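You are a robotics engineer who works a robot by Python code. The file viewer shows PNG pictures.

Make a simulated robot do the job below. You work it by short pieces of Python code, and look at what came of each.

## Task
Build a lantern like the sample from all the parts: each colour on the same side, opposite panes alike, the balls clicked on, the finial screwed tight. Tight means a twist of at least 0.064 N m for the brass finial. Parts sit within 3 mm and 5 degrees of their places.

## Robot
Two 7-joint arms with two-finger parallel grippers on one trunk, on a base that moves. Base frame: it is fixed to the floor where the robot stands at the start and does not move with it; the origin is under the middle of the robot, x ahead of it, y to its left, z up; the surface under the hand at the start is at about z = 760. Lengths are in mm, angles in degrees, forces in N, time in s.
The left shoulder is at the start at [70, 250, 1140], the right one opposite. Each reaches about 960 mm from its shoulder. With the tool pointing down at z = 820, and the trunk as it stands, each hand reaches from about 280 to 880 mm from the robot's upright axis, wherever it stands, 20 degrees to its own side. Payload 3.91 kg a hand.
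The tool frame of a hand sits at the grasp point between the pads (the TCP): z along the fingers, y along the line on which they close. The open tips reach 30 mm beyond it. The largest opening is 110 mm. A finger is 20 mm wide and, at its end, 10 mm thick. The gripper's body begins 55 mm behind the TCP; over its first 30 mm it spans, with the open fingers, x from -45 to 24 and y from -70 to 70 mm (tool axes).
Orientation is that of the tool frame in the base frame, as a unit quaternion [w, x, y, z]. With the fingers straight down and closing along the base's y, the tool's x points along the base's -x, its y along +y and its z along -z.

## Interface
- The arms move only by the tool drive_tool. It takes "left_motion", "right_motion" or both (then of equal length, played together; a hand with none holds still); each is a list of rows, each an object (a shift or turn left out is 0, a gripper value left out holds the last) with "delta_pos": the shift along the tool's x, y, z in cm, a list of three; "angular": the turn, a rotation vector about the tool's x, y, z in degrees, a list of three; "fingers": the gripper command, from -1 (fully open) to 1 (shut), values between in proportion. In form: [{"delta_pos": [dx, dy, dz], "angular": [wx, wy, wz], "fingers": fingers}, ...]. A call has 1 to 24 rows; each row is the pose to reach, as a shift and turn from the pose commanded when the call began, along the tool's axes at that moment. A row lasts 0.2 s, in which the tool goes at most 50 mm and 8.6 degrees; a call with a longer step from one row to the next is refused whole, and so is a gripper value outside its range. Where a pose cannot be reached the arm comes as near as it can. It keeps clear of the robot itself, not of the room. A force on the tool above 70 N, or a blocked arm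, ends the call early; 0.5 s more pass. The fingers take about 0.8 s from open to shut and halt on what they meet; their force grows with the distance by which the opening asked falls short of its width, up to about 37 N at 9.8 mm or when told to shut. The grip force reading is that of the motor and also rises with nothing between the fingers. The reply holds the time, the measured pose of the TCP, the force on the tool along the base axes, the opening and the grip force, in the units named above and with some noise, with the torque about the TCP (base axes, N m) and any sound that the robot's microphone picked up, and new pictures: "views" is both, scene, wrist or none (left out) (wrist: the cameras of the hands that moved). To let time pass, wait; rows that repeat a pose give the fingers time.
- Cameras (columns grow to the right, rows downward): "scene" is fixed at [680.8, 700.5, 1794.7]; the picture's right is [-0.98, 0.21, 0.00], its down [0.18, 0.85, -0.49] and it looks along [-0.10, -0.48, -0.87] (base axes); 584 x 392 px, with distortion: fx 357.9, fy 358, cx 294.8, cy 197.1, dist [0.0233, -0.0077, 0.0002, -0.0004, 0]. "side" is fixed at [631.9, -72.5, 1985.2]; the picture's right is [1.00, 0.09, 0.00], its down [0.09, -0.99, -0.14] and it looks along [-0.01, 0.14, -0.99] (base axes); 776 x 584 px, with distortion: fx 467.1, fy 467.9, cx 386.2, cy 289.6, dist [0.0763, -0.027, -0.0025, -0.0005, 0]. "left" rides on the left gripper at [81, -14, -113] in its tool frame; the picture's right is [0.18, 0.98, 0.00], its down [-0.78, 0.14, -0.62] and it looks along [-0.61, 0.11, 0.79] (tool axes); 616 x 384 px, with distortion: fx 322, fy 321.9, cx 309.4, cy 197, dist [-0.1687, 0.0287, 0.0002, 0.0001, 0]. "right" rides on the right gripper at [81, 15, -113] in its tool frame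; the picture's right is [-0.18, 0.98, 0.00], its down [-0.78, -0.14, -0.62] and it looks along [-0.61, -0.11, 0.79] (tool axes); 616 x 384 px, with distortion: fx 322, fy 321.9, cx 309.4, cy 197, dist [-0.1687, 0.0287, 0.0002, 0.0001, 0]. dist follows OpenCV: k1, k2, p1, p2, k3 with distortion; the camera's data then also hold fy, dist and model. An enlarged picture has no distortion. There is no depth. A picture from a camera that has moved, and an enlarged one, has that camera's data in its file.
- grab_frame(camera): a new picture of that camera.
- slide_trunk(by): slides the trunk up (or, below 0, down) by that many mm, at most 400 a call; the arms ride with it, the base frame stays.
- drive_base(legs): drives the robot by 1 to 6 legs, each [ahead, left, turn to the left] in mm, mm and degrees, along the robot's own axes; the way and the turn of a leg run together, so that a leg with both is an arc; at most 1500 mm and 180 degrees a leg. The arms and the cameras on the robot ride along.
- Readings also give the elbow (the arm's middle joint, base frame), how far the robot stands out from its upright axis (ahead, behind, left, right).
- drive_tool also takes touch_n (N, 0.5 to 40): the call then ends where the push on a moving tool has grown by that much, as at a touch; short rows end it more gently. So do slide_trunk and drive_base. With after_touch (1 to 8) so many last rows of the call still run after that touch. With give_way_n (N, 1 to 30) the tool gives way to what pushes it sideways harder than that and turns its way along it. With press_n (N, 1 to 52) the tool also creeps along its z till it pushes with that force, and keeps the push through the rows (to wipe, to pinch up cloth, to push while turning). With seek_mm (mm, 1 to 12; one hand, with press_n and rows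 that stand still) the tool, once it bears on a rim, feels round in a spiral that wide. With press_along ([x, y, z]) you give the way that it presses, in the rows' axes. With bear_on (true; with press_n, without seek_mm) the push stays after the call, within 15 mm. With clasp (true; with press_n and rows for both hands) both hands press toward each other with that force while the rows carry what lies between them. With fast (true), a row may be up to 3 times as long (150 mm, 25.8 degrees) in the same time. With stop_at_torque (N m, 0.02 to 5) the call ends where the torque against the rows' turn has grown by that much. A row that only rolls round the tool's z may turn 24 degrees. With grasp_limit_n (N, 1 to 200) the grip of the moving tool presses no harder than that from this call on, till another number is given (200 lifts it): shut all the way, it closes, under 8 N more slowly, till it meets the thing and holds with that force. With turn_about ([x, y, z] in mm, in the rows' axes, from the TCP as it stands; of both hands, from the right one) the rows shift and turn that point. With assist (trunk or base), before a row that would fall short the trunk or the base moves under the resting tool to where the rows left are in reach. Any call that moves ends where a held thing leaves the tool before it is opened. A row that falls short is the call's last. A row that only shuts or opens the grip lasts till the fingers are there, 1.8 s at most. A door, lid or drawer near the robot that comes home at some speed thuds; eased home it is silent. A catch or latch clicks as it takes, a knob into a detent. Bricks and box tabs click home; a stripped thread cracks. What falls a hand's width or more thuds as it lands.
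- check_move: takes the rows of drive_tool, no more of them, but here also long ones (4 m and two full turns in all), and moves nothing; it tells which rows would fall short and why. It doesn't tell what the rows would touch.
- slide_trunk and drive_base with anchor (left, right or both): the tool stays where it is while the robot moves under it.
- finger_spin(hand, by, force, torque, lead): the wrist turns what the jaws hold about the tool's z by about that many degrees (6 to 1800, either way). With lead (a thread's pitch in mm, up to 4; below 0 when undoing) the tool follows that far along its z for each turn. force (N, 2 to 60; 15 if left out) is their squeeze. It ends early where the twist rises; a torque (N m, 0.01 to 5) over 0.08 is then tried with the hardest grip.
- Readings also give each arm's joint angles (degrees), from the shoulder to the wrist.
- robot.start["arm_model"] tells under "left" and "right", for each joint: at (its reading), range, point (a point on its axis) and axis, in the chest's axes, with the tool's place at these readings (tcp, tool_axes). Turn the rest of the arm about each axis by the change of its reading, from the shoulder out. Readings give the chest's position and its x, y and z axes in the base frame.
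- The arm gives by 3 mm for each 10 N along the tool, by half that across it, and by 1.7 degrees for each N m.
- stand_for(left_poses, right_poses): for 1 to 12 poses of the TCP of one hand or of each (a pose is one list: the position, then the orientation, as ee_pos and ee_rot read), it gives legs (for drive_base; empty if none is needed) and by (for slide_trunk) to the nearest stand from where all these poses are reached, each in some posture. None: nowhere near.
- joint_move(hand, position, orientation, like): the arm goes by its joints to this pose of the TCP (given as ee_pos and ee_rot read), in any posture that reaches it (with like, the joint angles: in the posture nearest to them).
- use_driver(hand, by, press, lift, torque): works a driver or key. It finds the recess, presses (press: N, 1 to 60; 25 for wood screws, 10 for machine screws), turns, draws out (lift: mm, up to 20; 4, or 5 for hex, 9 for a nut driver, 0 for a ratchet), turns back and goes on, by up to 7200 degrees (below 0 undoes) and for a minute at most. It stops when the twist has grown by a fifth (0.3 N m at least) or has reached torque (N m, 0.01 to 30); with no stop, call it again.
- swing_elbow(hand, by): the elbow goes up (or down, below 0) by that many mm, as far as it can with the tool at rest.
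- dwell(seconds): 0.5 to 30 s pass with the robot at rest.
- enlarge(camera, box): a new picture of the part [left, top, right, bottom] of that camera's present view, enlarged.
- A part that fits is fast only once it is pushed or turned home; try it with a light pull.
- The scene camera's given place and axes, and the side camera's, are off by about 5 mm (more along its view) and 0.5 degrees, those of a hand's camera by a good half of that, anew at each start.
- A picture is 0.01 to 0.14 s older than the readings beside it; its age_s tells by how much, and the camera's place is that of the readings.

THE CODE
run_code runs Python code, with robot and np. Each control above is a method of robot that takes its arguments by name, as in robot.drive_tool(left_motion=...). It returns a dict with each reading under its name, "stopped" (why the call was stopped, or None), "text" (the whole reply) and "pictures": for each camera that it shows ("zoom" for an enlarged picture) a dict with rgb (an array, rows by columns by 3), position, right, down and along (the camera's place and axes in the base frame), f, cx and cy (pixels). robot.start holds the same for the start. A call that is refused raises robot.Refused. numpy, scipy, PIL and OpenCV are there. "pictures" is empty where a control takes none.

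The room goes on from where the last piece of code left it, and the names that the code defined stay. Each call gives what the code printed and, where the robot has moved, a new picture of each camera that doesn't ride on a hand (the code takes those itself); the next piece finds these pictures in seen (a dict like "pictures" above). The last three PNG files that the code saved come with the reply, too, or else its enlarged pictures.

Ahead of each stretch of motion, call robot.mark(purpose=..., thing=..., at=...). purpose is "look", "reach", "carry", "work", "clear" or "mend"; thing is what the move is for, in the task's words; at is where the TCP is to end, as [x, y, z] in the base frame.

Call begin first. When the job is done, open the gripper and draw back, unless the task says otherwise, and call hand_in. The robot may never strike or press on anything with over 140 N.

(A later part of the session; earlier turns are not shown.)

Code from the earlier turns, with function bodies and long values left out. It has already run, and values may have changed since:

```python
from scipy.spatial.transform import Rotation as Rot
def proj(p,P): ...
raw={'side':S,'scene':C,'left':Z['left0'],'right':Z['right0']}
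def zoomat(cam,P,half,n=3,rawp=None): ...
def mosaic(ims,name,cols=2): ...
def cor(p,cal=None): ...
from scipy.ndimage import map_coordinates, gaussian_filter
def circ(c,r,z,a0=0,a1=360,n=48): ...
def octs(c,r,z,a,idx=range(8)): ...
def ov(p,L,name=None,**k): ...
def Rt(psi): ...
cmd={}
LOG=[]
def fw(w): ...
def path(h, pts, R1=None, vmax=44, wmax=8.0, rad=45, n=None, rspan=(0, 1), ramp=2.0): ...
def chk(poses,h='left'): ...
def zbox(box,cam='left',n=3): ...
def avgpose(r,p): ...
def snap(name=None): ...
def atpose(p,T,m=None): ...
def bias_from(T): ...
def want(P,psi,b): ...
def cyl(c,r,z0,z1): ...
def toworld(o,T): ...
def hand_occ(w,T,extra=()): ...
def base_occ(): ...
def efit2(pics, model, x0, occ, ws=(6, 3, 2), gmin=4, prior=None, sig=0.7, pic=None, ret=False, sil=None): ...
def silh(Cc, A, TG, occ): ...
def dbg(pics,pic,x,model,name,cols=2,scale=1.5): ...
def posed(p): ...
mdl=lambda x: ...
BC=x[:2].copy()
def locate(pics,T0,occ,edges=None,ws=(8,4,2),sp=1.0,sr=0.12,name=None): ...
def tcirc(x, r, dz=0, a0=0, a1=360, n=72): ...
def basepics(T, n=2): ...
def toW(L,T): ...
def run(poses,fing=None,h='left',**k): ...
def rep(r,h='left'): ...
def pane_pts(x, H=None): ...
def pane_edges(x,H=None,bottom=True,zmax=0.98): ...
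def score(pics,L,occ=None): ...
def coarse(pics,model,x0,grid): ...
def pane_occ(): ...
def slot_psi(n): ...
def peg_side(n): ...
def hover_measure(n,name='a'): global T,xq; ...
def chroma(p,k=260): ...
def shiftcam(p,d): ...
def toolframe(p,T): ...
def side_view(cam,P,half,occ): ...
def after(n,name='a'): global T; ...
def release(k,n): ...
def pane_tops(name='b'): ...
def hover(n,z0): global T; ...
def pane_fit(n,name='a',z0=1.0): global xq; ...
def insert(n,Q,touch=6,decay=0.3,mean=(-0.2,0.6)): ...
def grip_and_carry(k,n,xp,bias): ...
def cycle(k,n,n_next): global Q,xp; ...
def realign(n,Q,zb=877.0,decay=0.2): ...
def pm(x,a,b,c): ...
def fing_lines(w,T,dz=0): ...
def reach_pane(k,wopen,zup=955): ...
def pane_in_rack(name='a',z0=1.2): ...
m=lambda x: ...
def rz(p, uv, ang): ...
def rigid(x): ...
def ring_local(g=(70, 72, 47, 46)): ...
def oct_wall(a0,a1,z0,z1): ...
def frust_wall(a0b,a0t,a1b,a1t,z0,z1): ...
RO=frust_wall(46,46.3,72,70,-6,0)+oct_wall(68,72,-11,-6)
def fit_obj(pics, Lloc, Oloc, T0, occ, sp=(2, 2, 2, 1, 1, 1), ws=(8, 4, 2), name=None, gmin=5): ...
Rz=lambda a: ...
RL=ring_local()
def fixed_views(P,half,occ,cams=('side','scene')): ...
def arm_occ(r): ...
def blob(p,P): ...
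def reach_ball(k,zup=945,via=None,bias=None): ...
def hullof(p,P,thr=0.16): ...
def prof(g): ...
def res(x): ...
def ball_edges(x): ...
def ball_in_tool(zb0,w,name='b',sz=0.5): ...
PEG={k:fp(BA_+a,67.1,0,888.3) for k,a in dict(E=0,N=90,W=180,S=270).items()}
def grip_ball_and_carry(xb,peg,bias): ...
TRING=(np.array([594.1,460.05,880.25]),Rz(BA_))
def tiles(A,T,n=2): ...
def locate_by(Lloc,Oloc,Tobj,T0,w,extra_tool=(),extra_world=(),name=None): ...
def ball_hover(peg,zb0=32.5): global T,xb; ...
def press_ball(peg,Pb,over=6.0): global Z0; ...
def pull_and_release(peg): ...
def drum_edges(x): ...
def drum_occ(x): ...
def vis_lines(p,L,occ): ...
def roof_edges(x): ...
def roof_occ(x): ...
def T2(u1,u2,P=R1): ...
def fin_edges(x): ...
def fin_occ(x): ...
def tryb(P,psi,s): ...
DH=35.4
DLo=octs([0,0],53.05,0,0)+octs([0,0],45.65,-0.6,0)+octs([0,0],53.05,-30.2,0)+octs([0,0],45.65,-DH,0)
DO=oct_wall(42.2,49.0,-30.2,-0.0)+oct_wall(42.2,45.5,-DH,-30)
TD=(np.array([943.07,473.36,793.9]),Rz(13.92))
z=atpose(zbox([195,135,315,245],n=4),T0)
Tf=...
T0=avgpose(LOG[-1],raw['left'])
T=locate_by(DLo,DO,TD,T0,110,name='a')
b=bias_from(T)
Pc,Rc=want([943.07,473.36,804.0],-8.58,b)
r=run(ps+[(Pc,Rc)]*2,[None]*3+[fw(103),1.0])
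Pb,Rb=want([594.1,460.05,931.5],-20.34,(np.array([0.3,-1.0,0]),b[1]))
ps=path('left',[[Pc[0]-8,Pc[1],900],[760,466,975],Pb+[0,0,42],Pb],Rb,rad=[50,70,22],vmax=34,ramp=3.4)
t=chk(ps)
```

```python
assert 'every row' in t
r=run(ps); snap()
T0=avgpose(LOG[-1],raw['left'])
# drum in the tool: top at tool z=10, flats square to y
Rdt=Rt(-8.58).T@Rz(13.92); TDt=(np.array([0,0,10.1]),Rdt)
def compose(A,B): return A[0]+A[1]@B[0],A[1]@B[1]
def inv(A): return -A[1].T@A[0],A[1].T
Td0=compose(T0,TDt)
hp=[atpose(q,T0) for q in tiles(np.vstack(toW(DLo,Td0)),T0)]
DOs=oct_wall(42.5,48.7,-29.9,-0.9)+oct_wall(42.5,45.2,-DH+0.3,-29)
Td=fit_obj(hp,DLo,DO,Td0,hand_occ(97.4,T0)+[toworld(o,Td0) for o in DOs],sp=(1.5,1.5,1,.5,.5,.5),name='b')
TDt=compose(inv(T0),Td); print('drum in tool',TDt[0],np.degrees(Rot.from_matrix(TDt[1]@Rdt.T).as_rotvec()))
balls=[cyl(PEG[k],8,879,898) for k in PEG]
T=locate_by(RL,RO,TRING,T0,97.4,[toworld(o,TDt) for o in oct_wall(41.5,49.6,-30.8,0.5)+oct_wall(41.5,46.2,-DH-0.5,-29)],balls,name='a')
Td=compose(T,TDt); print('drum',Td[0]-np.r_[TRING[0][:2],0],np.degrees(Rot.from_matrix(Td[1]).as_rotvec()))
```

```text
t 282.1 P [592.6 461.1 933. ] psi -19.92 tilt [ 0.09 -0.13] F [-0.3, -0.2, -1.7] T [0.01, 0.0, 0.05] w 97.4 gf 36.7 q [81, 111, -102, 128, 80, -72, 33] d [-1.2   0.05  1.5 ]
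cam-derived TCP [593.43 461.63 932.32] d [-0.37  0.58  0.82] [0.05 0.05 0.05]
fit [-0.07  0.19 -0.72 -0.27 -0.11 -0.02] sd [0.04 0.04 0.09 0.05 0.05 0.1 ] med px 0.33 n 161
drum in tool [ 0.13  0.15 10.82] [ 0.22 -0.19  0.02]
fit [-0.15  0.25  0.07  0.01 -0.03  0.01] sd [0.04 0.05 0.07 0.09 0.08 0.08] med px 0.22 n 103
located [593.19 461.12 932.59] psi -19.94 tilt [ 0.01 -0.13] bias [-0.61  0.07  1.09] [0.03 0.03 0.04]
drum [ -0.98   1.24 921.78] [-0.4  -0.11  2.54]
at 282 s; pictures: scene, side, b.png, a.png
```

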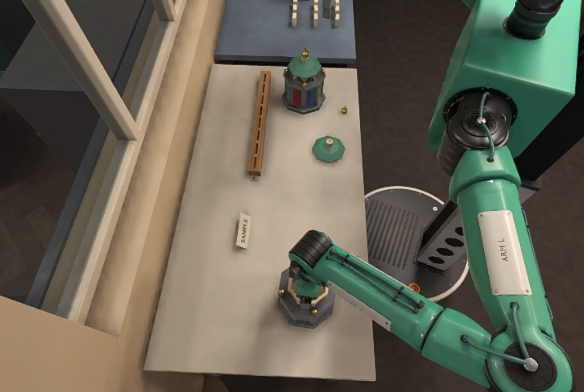

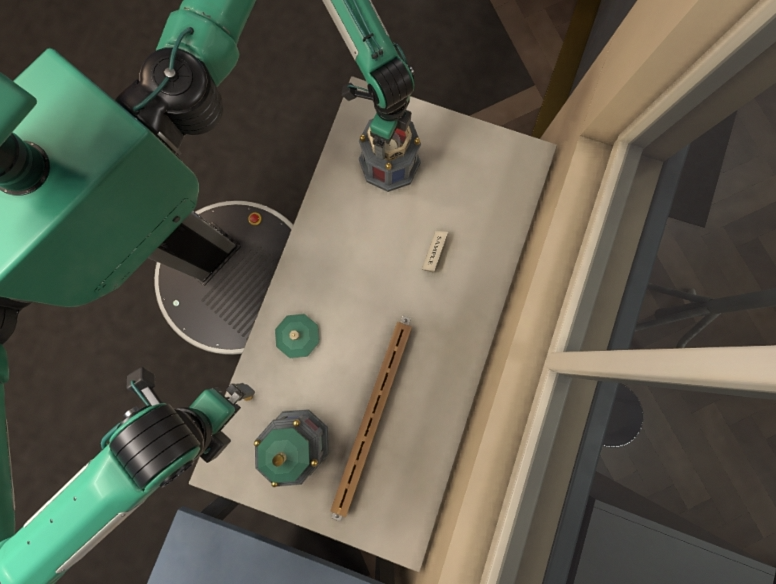

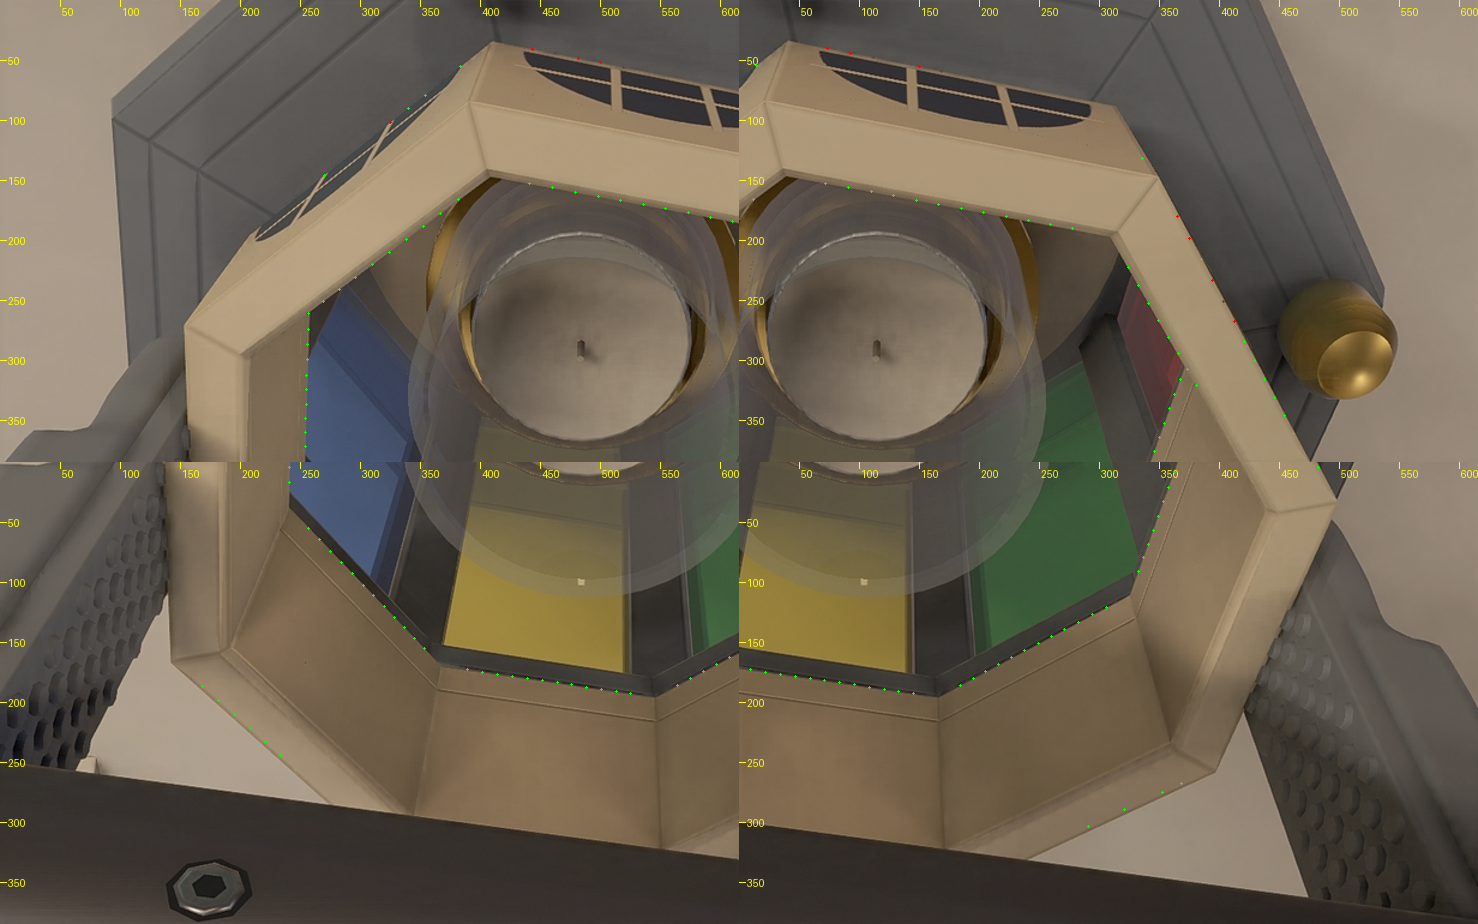

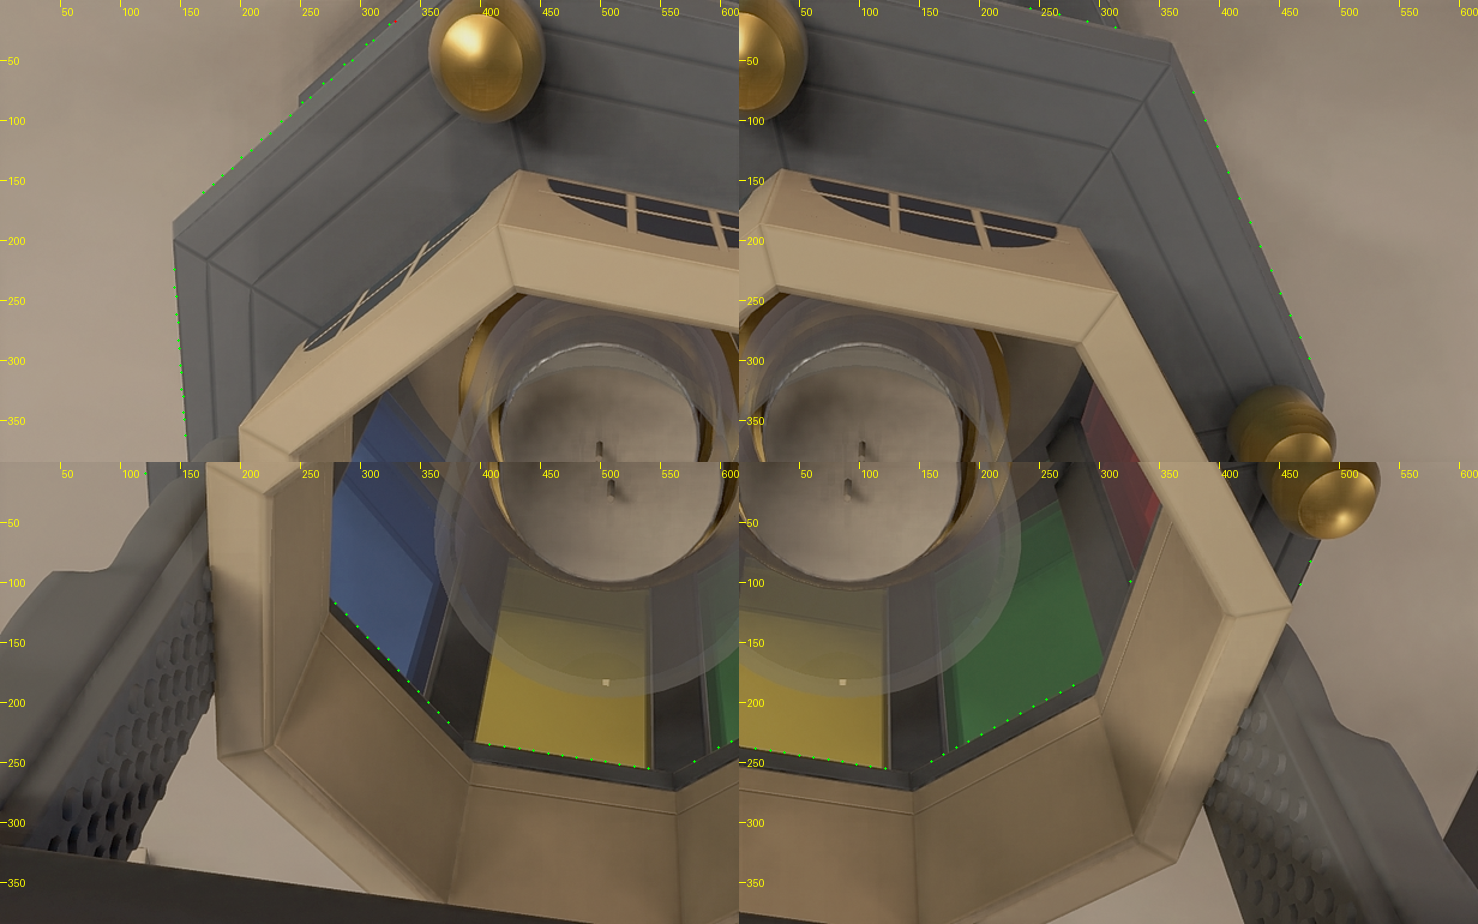

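```python
robot.mark(purpose='carry',thing='drum onto the top ring',at=[594.1,460.0,921.0])
P,R=cmd['left']; Q=P+[0.95,-1.15,0]; Rq=Rot.from_rotvec(np.radians([0.25,0.05,-0.38])).as_matrix()@R
r=run([(Q+[0,0,z],Rq) for z in (-1.5,-4.5,-7.5,-10,-12,-13.5,-13.5)],touch_n=6); print(r['stopped'])
snap(); T0=avgpose(LOG[-1],raw['left'])
T=locate_by(RL,RO,TRING,T0,97.4,[toworld(o,TDt) for o in oct_wall(41.5,49.6,-30.8,0.5)+oct_wall(41.5,46.2,-DH-0.5,-29)],balls,name='a')
Td=compose(T,TDt); print('drum',Td[0]-np.r_[TRING[0][:2],0],np.degrees(Rot.from_matrix(Td[1]).as_rotvec()))
```

```text
t 283.6 P [595.2 461.  923.7] psi -20.39 tilt [0.08 0.45] F [0.4, -0.4, -1.9] T [-0.02, -0.02, 0.01] w 97.4 gf 37.1 q [81, 110, -103, 127, 79, -72, 33] d [0.45 1.1  0.  ]
    ["stopped in row 5 (left hand): the force on the tool changed by as much as was asked; the commanded pose now lies on the row's line, as far along as the tool got"]
stopped in row 5 (left hand): the force on the tool changed by as much as was asked; the commanded pose now lies on the row's line, as far along as the tool got
cam-derived TCP [594.09 459.42 923.32] d [-0.66 -0.48 -0.38] [ 0.16  0.01 -0.08]
fit [-0.3   0.81 -0.7  -0.   -0.    0.04] sd [0.05 0.05 0.14 0.1  0.1  0.09] med px 0.12 n 37
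located [594.95 459.39 924.21] psi -20.46 tilt [0.03 0.35] bias [ 0.2  -0.51  0.51] [ 0.26 -0.04 -0.1 ]
drum [  0.79  -0.4  913.39] [ 0.08 -0.14  2.02]
at 284 s; pictures: scene, side, a.png
```

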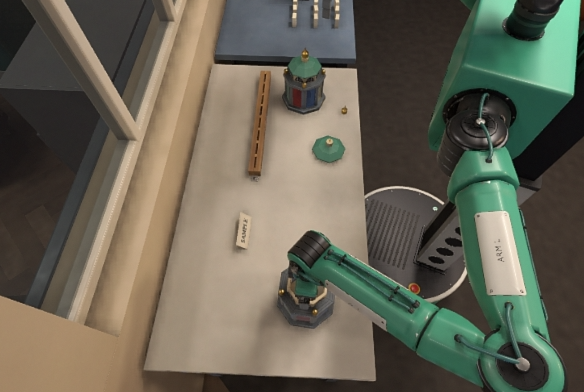

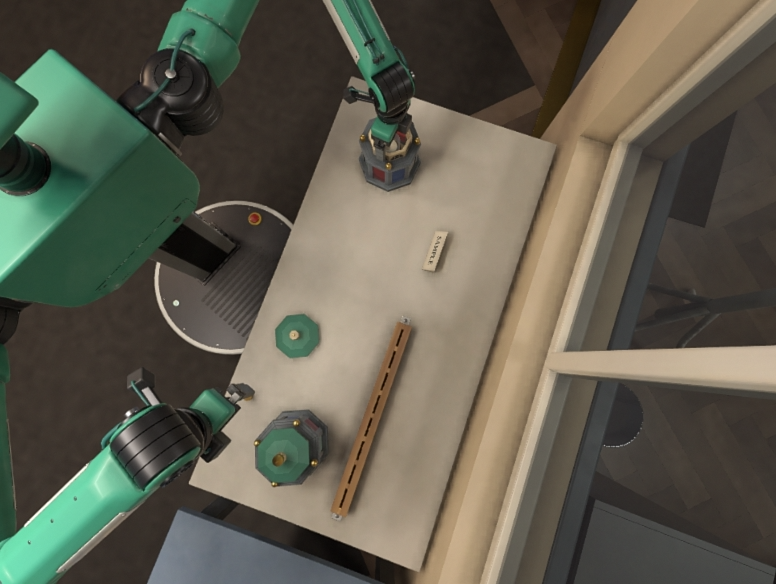

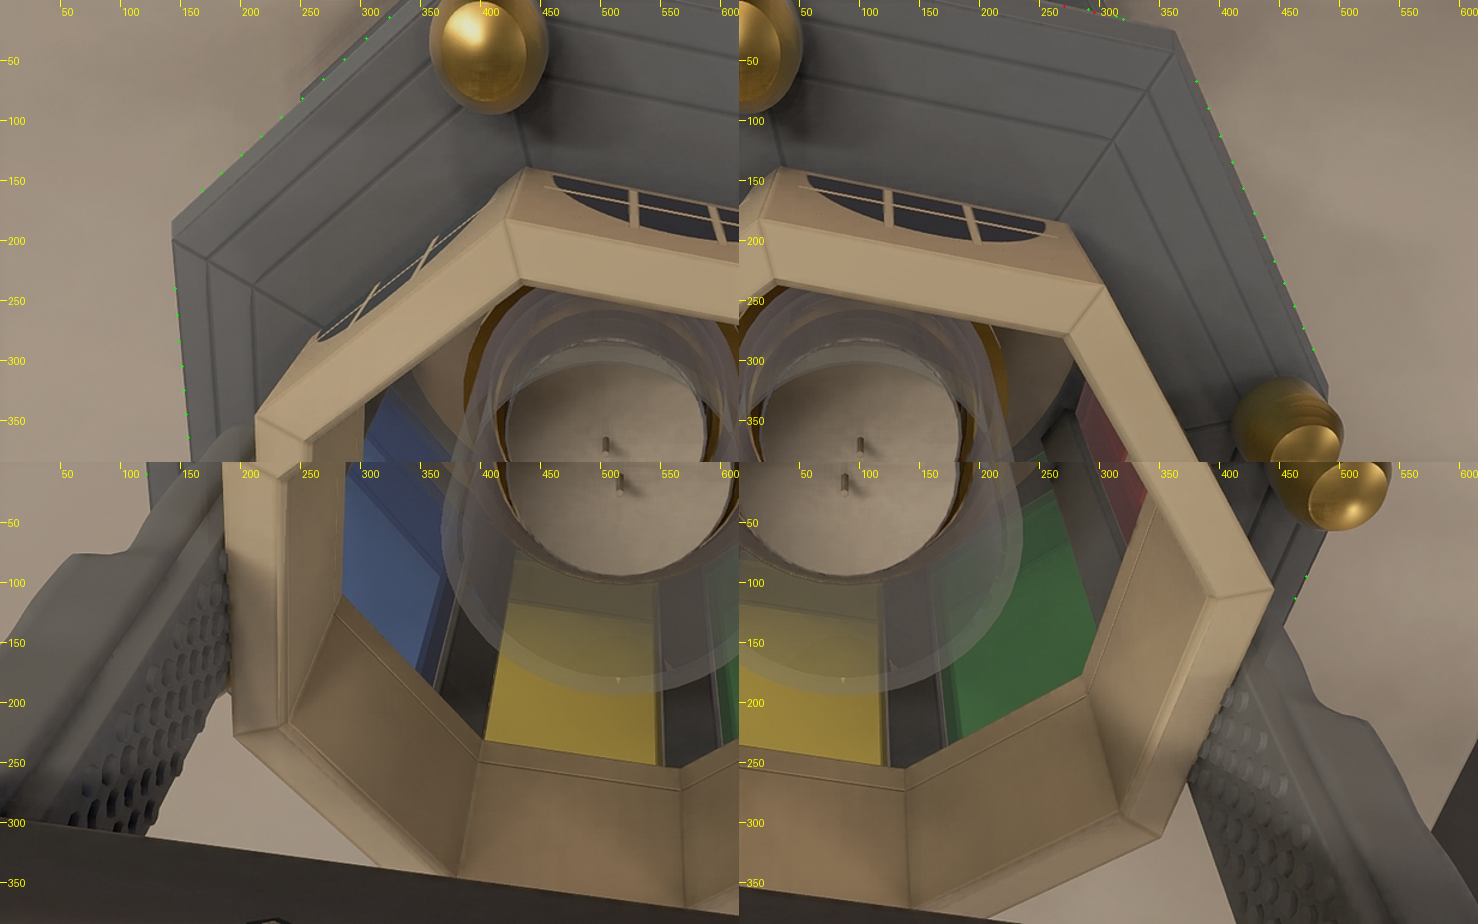

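```python
P,R=cmd['left']; Q=P+[-0.6,0.3,0]
r=run([(Q+[0,0,z],R) for z in (-1.5,-3.2,-4.8,-4.8,-4.8)],touch_n=10); print(r['stopped'])
snap(); T0=avgpose(LOG[-1],raw['left'])
T=locate_by(RL,RO,TRING,T0,97.4,[toworld(o,TDt) for o in oct_wall(41.5,49.6,-30.8,0.5)+oct_wall(41.5,46.2,-DH-0.5,-29)],balls)
Td=compose(T,TDt); print('drum',Td[0]-np.r_[TRING[0][:2],0],np.degrees(Rot.from_matrix(Td[1]).as_rotvec()))
mosaic([ov(cor(zoomat(c,np.r_[BC,895],80,n=4)),[],scale=s,gamma=0.7) for c,s in (('side',1.15),('scene',1.5))],'a')
```

```text
t 284.7 P [595.1 461.4 920.3] psi -20.39 tilt [0.04 0.23] F [-0.2, -1.6, 1.6] T [-0.12, 0.13, 0.05] w 97.4 gf 36.8 q [81, 110, -103, 127, 79, -71, 33] d [0.95 1.2  1.4 ]
    ['left_mean force: [0.44, -0.18, 1.62]']
None
cam-derived TCP [594.7  460.5  919.23] d [0.55 0.3  0.33] [ 0.03  0.1  -0.12]
fit [ 0.79  0.58 -0.48  0.01 -0.01  0.02] sd [0.04 0.05 0.14 0.09 0.1  0.09] med px 0.11 n 37
located [594.12 460.37 920.24] psi -20.46 tilt [-0.04  0.17] bias [-0.03  0.17  1.34] [ 0.07  0.04 -0.1 ]
drum [ -0.06   0.54 909.42] [-0.11 -0.06  2.02]
at 285 s; pictures: scene, side, a.png
```

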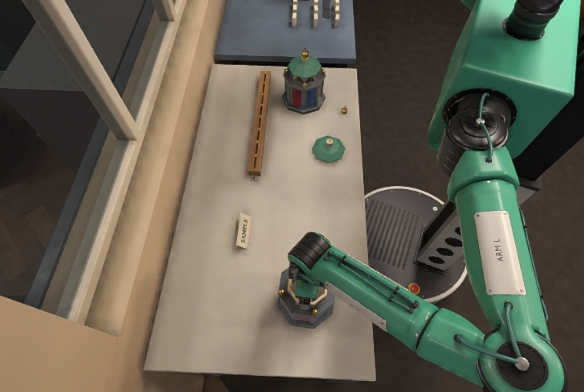

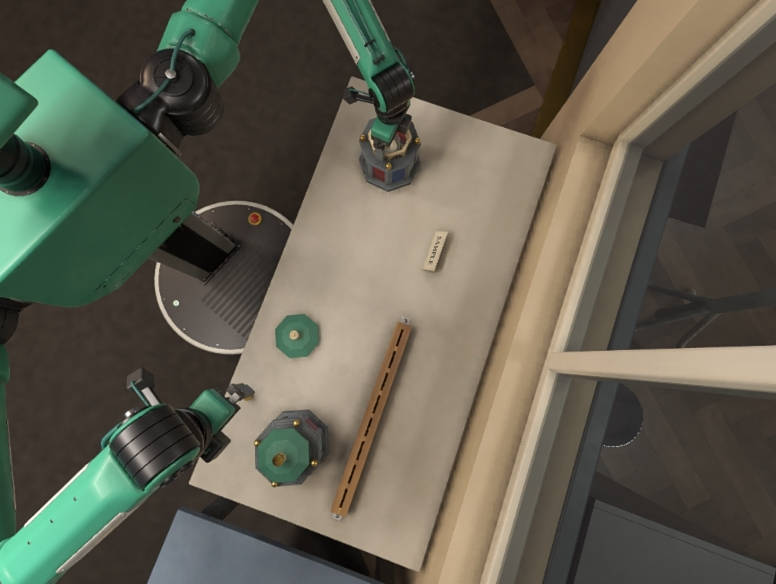

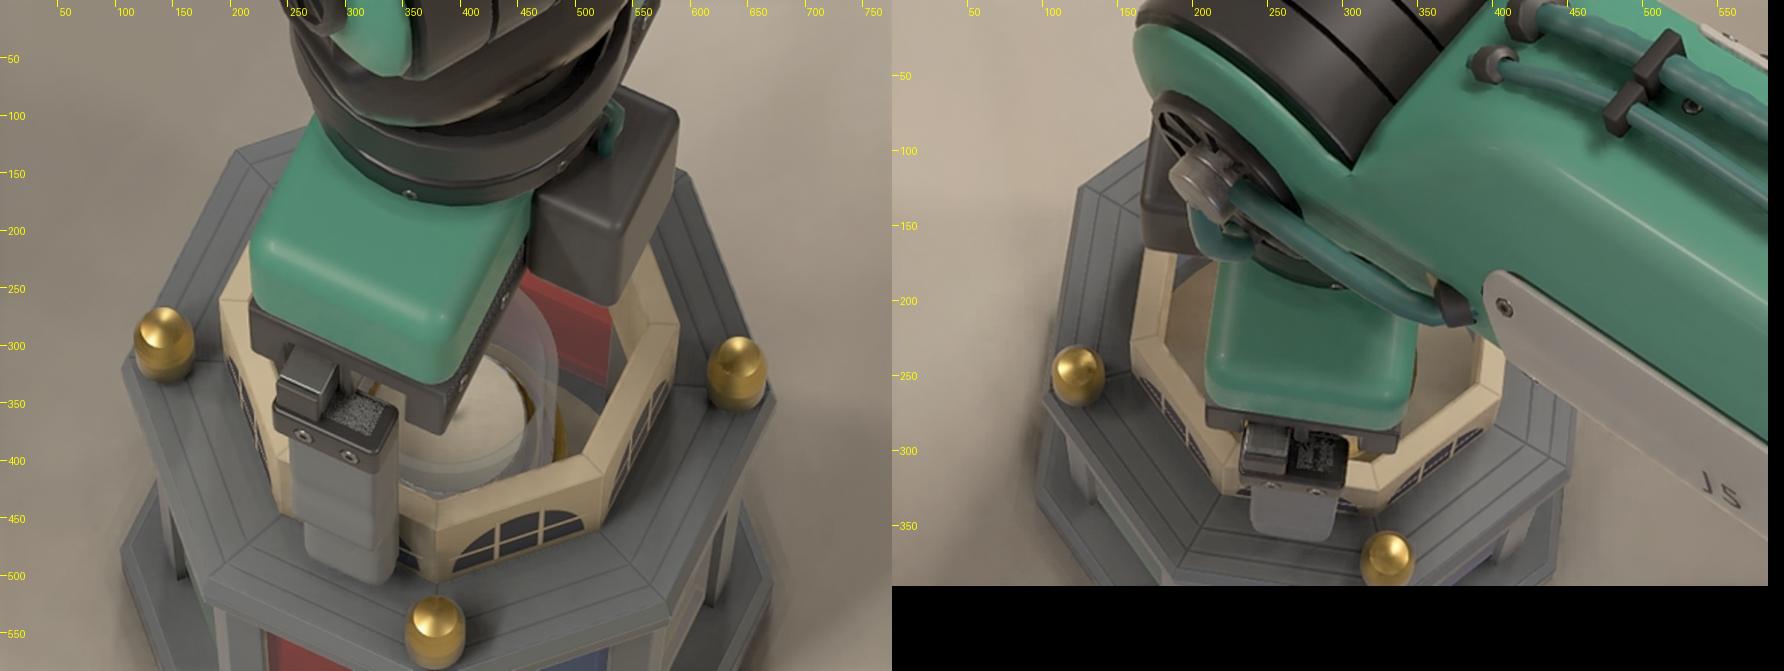

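```python
robot.mark(purpose='clear',thing='drum',at=[594.1,460.0,921.0])
P,R=cmd['left']; P=P+[0,0,0.8]
r=run([(P,R)]*2,[fw(108),-1.0])
robot.mark(purpose='reach',thing='green roof',at=[398.6,-33.6,824.5])
Pc,Rc=want([398.57,-33.6,829.5],-33.93,(np.array([0.0,0.0,0.3]),Rot.from_rotvec(np.radians([0.05,0.05,-0.1]))))
ps=path('left',[[P[0],P[1],968],[550,350,962],[Pc[0]+3,Pc[1]+8,895],Pc],Rc,rad=[16,40,50],vmax=42,ramp=3.2,rspan=(0.1,0.85)); t=chk(ps)
for p_,R_ in ps: print(p_,round(np.linalg.norm(p_[:2]-BC)),round(np.linalg.norm(p_[:2]-Pc[:2])),round(p_[2]-30))
```

```text
t 285.5 P [593.4 460.  921. ] psi -20.39 tilt [-0.07  0.25] F [-0.5, -1.1, 0.1] T [-0.01, 0.0, -0.02] w 108.3 gf 0.1 q [81, 110, -103, 127, 79, -71, 33] d [-0.75 -0.2   1.3 ]
18 rows: every row is in reach
[594.15 460.2  926.25] 0 531 896
[594.15 460.2  945.91] 0 531 916
[587.33 443.17 966.81] 18 513 937
[571.75 404.29 964.96] 60 471 935
[556.21 365.44 962.33] 102 429 932
[540.83 326.75 957.43] 144 387 927
[525.59 288.23 950.98] 185 346 921
[510.39 249.76 944.12] 226 305 914
[495.19 211.29 937.26] 268 263 907
[479.98 172.82 930.4 ] 309 222 900
[464.78 134.36 923.53] 350 181 894
[449.58  95.89 916.67] 392 139 887
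[434.38  57.42 909.81] 433 98 880
[419.18  18.96 902.9 ] 474 56 873
[405.86 -14.83 883.57] 511 20 854
[400.3  -29.07 854.92] 526 5 825
[398.87 -32.81 835.7 ] 530 1 806
[398.57 -33.6  829.2 ] 531 0 799
at 286 s; pictures: scene, side
```

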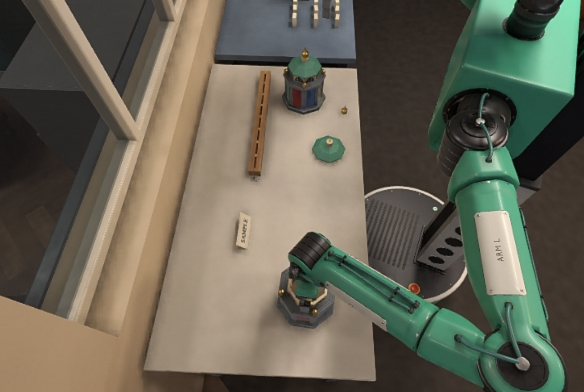

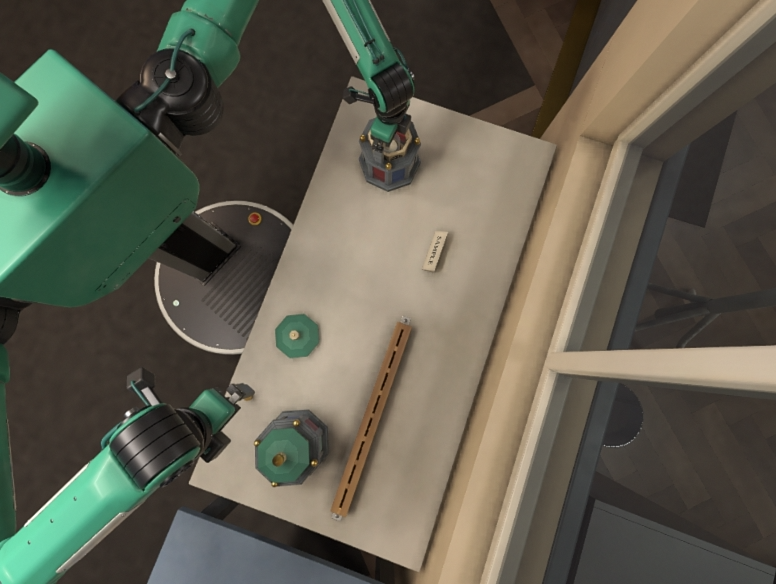

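```python
ps=path('left',[[P[0],P[1],972],[560,220,955],[Pc[0]+3,Pc[1]+6,895],Pc],Rc,rad=[9,110,50],vmax=42,ramp=3.6,rspan=(0.1,0.85)); t=chk(ps)
for p_,R_ in ps[:5]+ps[-5:]: print(p_,round(np.linalg.norm(p_[:2]-BC)),round(np.linalg.norm(p_[:2]-Pc[:2])),round(p_[2]-30))
assert 'every row' in t
r=run(ps,[None]*6+[fw(42)]*(len(ps)-6)); snap()
# roof model, origin on the knob's top
ZK=807.9
FL=octs([0,0],59.5,767.3-ZK,0)+octs([0,0],36.85,783.96-ZK,0)+octs([0,0],11.9,0,0)+octs([0,0],11.9,792.55-ZK,0)
def frust(ab,at,z0,z1):
    s=(at-ab)/(z1-z0); N=[[np.cos(np.radians(22.5+45*k)),np.sin(np.radians(22.5+45*k)),-s] for k in range(8)]
    return np.array(N+[[0,0,1],[0,0,-1]],float),np.array([ab-s*z0]*8+[z1,-z0],float)
def roofO(m): return [frust(55+m,55+m,764.4-ZK,767.3-ZK+m),frust(55+m,34.05+m,767.3-ZK,783.96-ZK+m),frust(34.05+2*m,11+2*m,783.96-ZK,792.55-ZK+m),frust(11+m,11+m,792-ZK,m),cyl([0,0],3+m,-1,10+m)]
FO=roofO(0); TR0=(np.array([398.57,-33.6,ZK]),Rz(33.57))
T0=avgpose(LOG[-1],raw['left'])
T=locate_by(FL,FO,TR0,T0,42,extra_world=[toworld(o,TR0) for o in roofO(-0.4)],name='a')
```

```text
19 rows: every row is in reach
[594.15 460.2  925.45] 0 531 895
[594.15 460.2  942.69] 0 531 913
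[593.58 456.22 969.85] 4 527 940
[587.96 416.63 968.92] 44 488 939
[582.14 375.76 966.02] 85 449 936
[422.6    5.26 902.3 ] 486 46 872
[405.85 -21.28 878.33] 517 14 848
[400.17 -30.65 851.93] 528 3 822
[398.83 -33.08 834.92] 530 1 805
[398.57 -33.6  829.2 ] 531 0 799
t 290.2 P [397.5 -33.8 827.1] psi -33.72 tilt [0.03 0.11] F [-0.2, 0.3, 0.0] T [0.0, 0.0, 0.0] w 41.7 gf 0.1 q [70, 23, -102, 114, 65, -80, 96] d [-1.07 -0.2  -2.1 ]
cam-derived TCP [398.28 -34.76 824.55] d [-0.29 -1.16 -4.65] [0.3  0.13 0.07]
fit [-0.64 -0.47 -0.01  0.02 -0.12  0.01] sd [0.07 0.08 0.08 0.08 0.08 0.09] med px 0.18 n 75
located [398.57 -33.81 825.83] psi -33.75 tilt [-0.15  0.16] bias [-0.   -0.21 -3.37] [0.21 0.2  0.08]
at 290 s; pictures: scene, side, a.png
```

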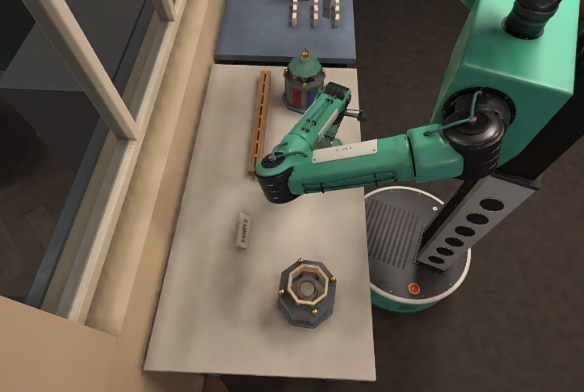

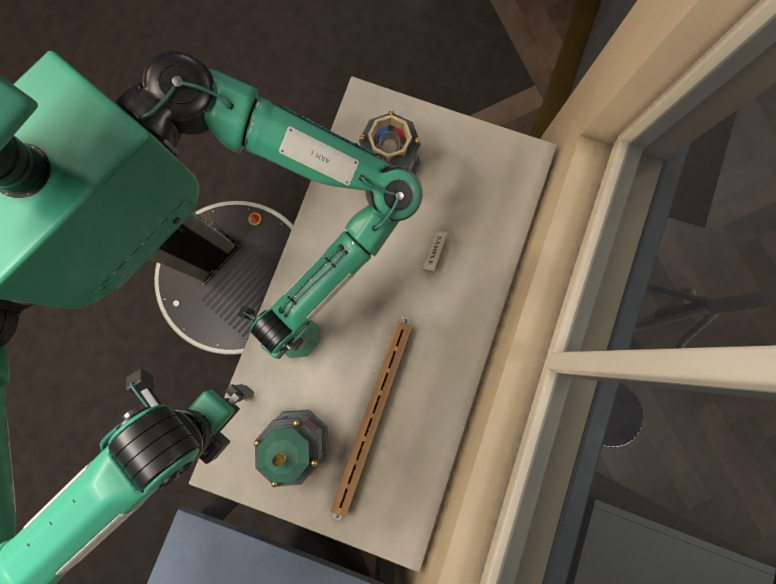

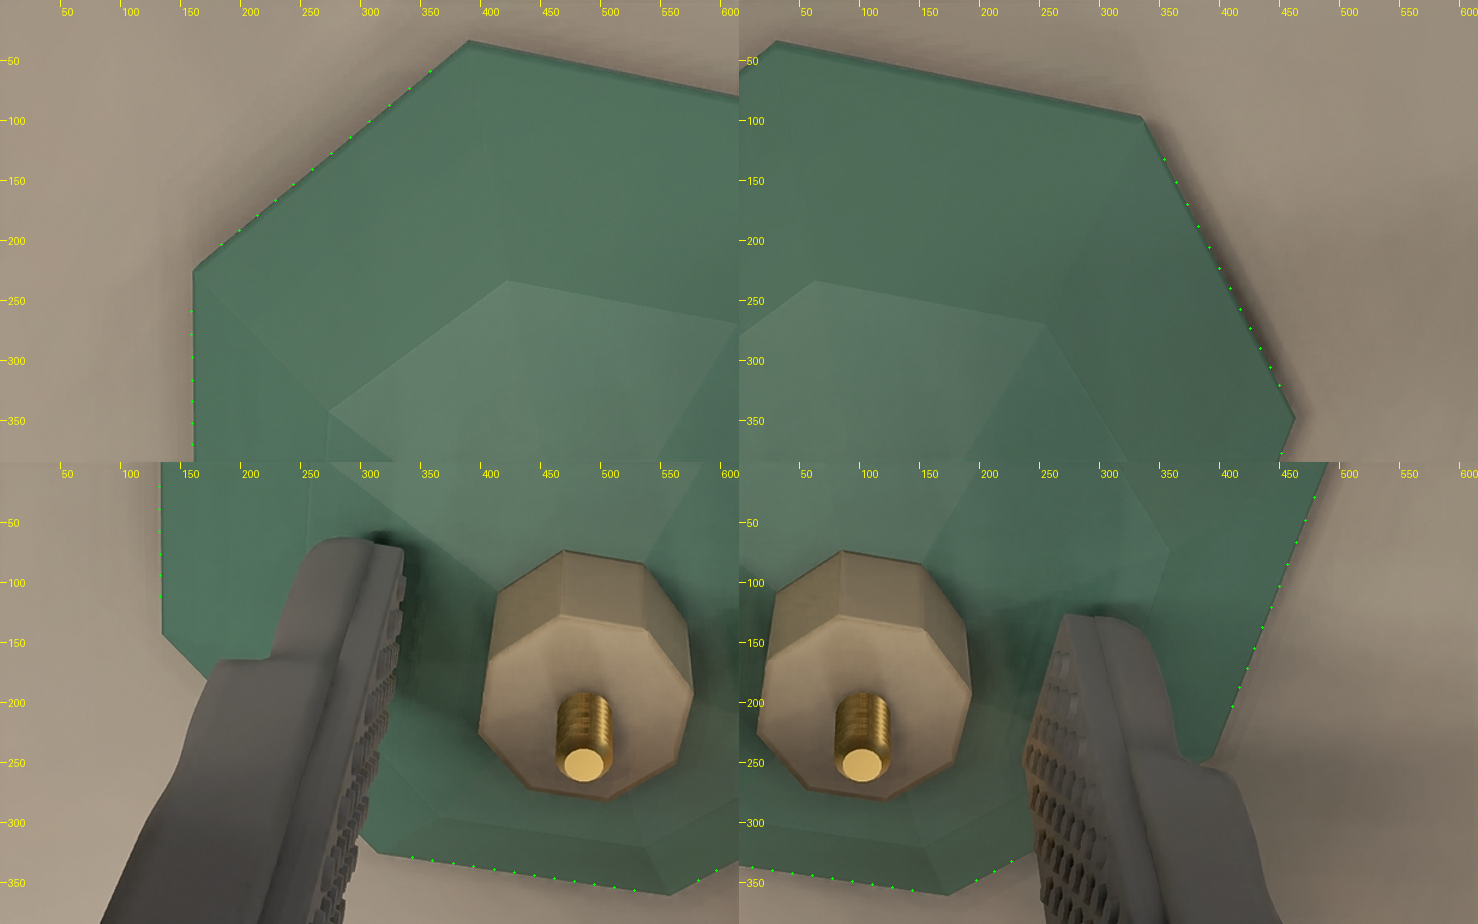

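```python
pp=atpose(raw['left'],T); uv=proj(pp,np.array([[398.57,-33.6,813]]))[0]; print(uv)
z=atpose(zbox([uv[0]-26,uv[1]-18,uv[0]+26,uv[1]+18],n=10),T)
L=[circ([398.57,-33.6],3,zz) for zz in (807.9,812.9,816.9)]+[circ([398.57,-33.6],2,817.9)]
mosaic([ov(z,[],scale=1.4,gamma=0.7),ov(z,L,scale=1.4,gamma=0.7)],'a')
from scipy.ndimage import map_coordinates
C=z['position']; a0=np.arctan2(C[1]+33.6,C[0]-398.57); zz=np.arange(808.2,816.8,0.05); pr=[]
for da in np.radians(np.arange(-50,51,5)):
    A=np.c_[np.full(len(zz),398.57+2.95*np.cos(a0+da)),np.full(len(zz),-33.6+2.95*np.sin(a0+da)),zz]; u=proj(z,A)
    v=map_coordinates(z['rgb'].astype(float).mean(2),[u[:,1],u[:,0]],order=1); v=v-gaussian_filter(v,25); pr.append(v)
pr=np.array(pr); F=np.abs(np.fft.rfft(pr*np.hanning(len(zz)),4096,axis=1)).mean(0); f=np.fft.rfftfreq(4096,0.05); k=(f>0.4)&(f<3)
from scipy.signal import find_peaks
pk=find_peaks(F[k])[0]; print([(round(1/f[k][i],2),round(F[k][i],1)) for i in pk])
```

```text
[306.82 166.67]
[(np.float64(1.72), np.float64(16.2)), (np.float64(0.99), np.float64(147.1)), (np.float64(0.71), np.float64(18.5)), (np.float64(0.64), np.float64(13.7)), (np.float64(0.62), np.float64(13.4)), (np.float64(0.58), np.float64(14.3)), (np.float64(0.5), np.float64(62.7)), (np.float64(0.41), np.float64(16.6)), (np.float64(0.37), np.float64(8.7)), (np.float64(0.34), np.float64(20.0))]
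at 290 s; pictures: a.png
```

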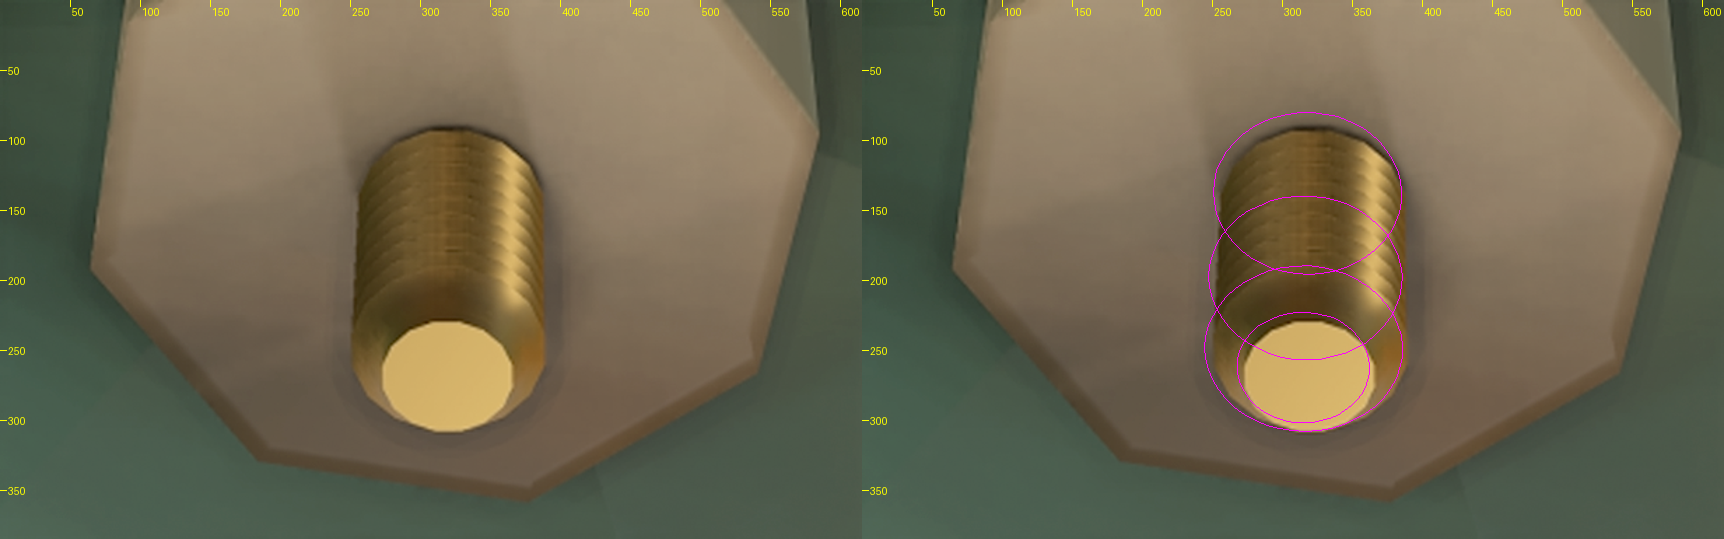

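```python
b=bias_from(T); Pc,Rc=want([398.57,-33.6,824.8],-33.93,b)
r=run([(Pc,Rc)]*3,[fw(32),fw(28),1.0])
assert 19<r['left_grip_width']<23.5
robot.mark(purpose='carry',thing='green roof onto the drum',at=[594.1,460.0,970.5])
Pb,Rb=want([594.1,460.05,982.0],-20.34,(np.array([0.0,0.2,1.2]),Rot.from_rotvec(np.radians([0.05,0.05,0]))))
ps=path('left',[[Pc[0]+3,Pc[1]+6,905],[555,220,1012],Pb+[0,0,32],Pb],Rb,rad=[50,110,20],vmax=36,ramp=3.6,rspan=(0.1,0.85)); t=chk(ps)
for p_,R_ in ps: print(p_,round(np.linalg.norm(p_[:2]-BC)),round(p_[2]-66.4))
```

```text
t 291.2 P [398.2 -32.5 824.9] psi -34.08 tilt [0.18 0.19] F [-1.4, -0.4, 0.7] T [-0.03, 0.1, 0.03] w 21.4 gf 37.4 q [70, 23, -103, 114, 65, -80, 96] d [-0.37  0.89 -3.27]
    ['left_mean force: [-0.27, -0.31, 0.18]']
22 rows: every row is in reach
[398.76 -33.02 832.94] 530 767
[399.31 -31.9  847.25] 529 781
[401.2  -28.51 870.8 ] 525 804
[410.35 -13.43 898.93] 508 833
[424.89  10.17 919.2 ] 481 853
[441.53  37.04 932.87] 450 866
[458.58  64.54 944.76] 418 878
[475.64  92.03 956.65] 387 890
[492.69 119.53 968.54] 355 902
[509.48 147.29 980.15] 324 914
[524.79 176.5  990.15] 292 924
[538.32 207.14 998.27] 259 932
[ 550.01  238.95 1004.48] 225 938
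[ 559.87  271.68 1008.84] 191 942
[ 567.97  305.07 1011.44] 157 945
[ 574.38  338.92 1012.39] 123 946
[ 579.93  372.94 1012.51] 88 946
[ 585.48  406.96 1012.62] 54 946
[ 590.87  440.04 1012.73] 20 946
[593.75 457.73 999.74] 2 933
[594.1  459.82 985.59] 0 919
[594.1  459.85 980.8 ] 0 914
at 291 s; pictures: scene, side
```

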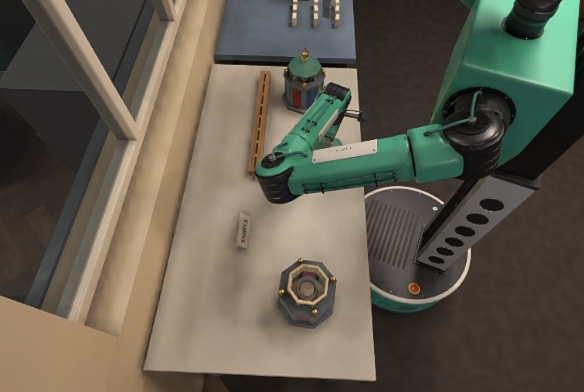

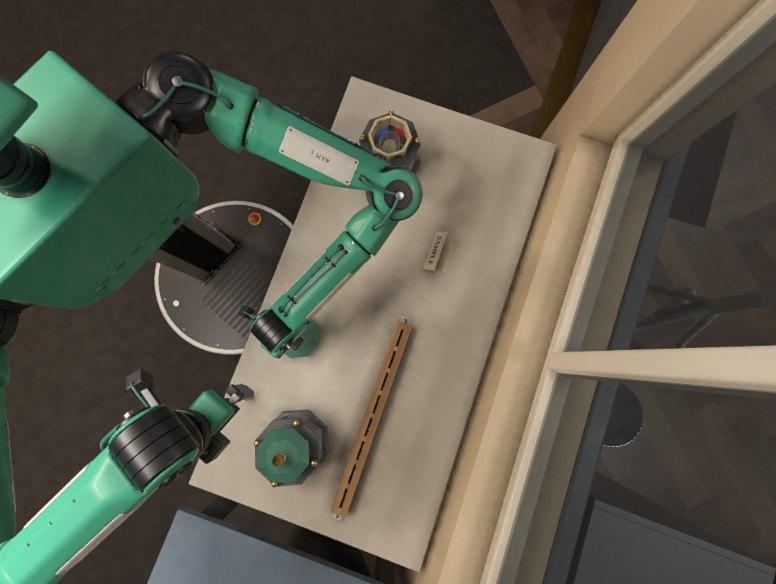

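```python
TD1=(np.array([594.1,460.1,910.2]),Rz(2.16))
pv=[cor(zoomat(c,np.r_[BC,895],75,n=5)) for c in ('side','scene')]
occ=[toworld(o,TD1) for o in DOs]+balls+[toworld(o,TRING) for o in RO]
DLt=octs([0,0],53.05,0,0)+octs([0,0],45.65,-0.6,0)
TD1=fit_obj(pv,DLt,DO,TD1,occ,sp=(1.5,1.5,1.5,.5,.5,1),ws=(5,3,2),name='a',gmin=3); print(TD1[0],np.degrees(Rot.from_matrix(TD1[1]).as_rotvec()))
Trf=fit_obj(pv,RL,RO,TRING,[toworld(o,TD1) for o in DO]+balls,sp=(1.5,1.5,1.5,.3,.3,1),ws=(5,3,2),gmin=3); print(Trf[0],np.degrees(Rot.from_matrix(Trf[1]).as_rotvec()))
assert 'every row' in t
r=run(ps); snap()
```

```text
fit [-0.58  0.92  0.06 -0.14 -0.13 -0.3 ] sd [0.03 0.04 0.09 0.1  0.16 0.14] med px 0.16 n 188
[593.52 461.02 910.26] [-0.14 -0.13  1.86]
fit [-0.31  0.41 -0.13  0.06 -0.    0.02] sd [0.07 0.1  0.11 0.18 0.18 0.13] med px 0.22 n 130
[593.79 460.46 880.12] [ 0.06 -0.    2.19]
t 296.8 P [594.1 457.6 982.1] psi -20.39 tilt [-0.23  0.04] F [-0.7, 0.7, -1.9] T [-0.01, 0.0, 0.02] w 21.4 gf 36.9 q [85, 113, -95, 129, 85, -81, 31] d [ 0.   -2.25  1.3 ]
cam-derived TCP [593.65 459.74 980.06] d [-0.45 -0.11 -0.74] [ 0.28  0.18 -0.12]
at 297 s; pictures: scene, side, a.png
```

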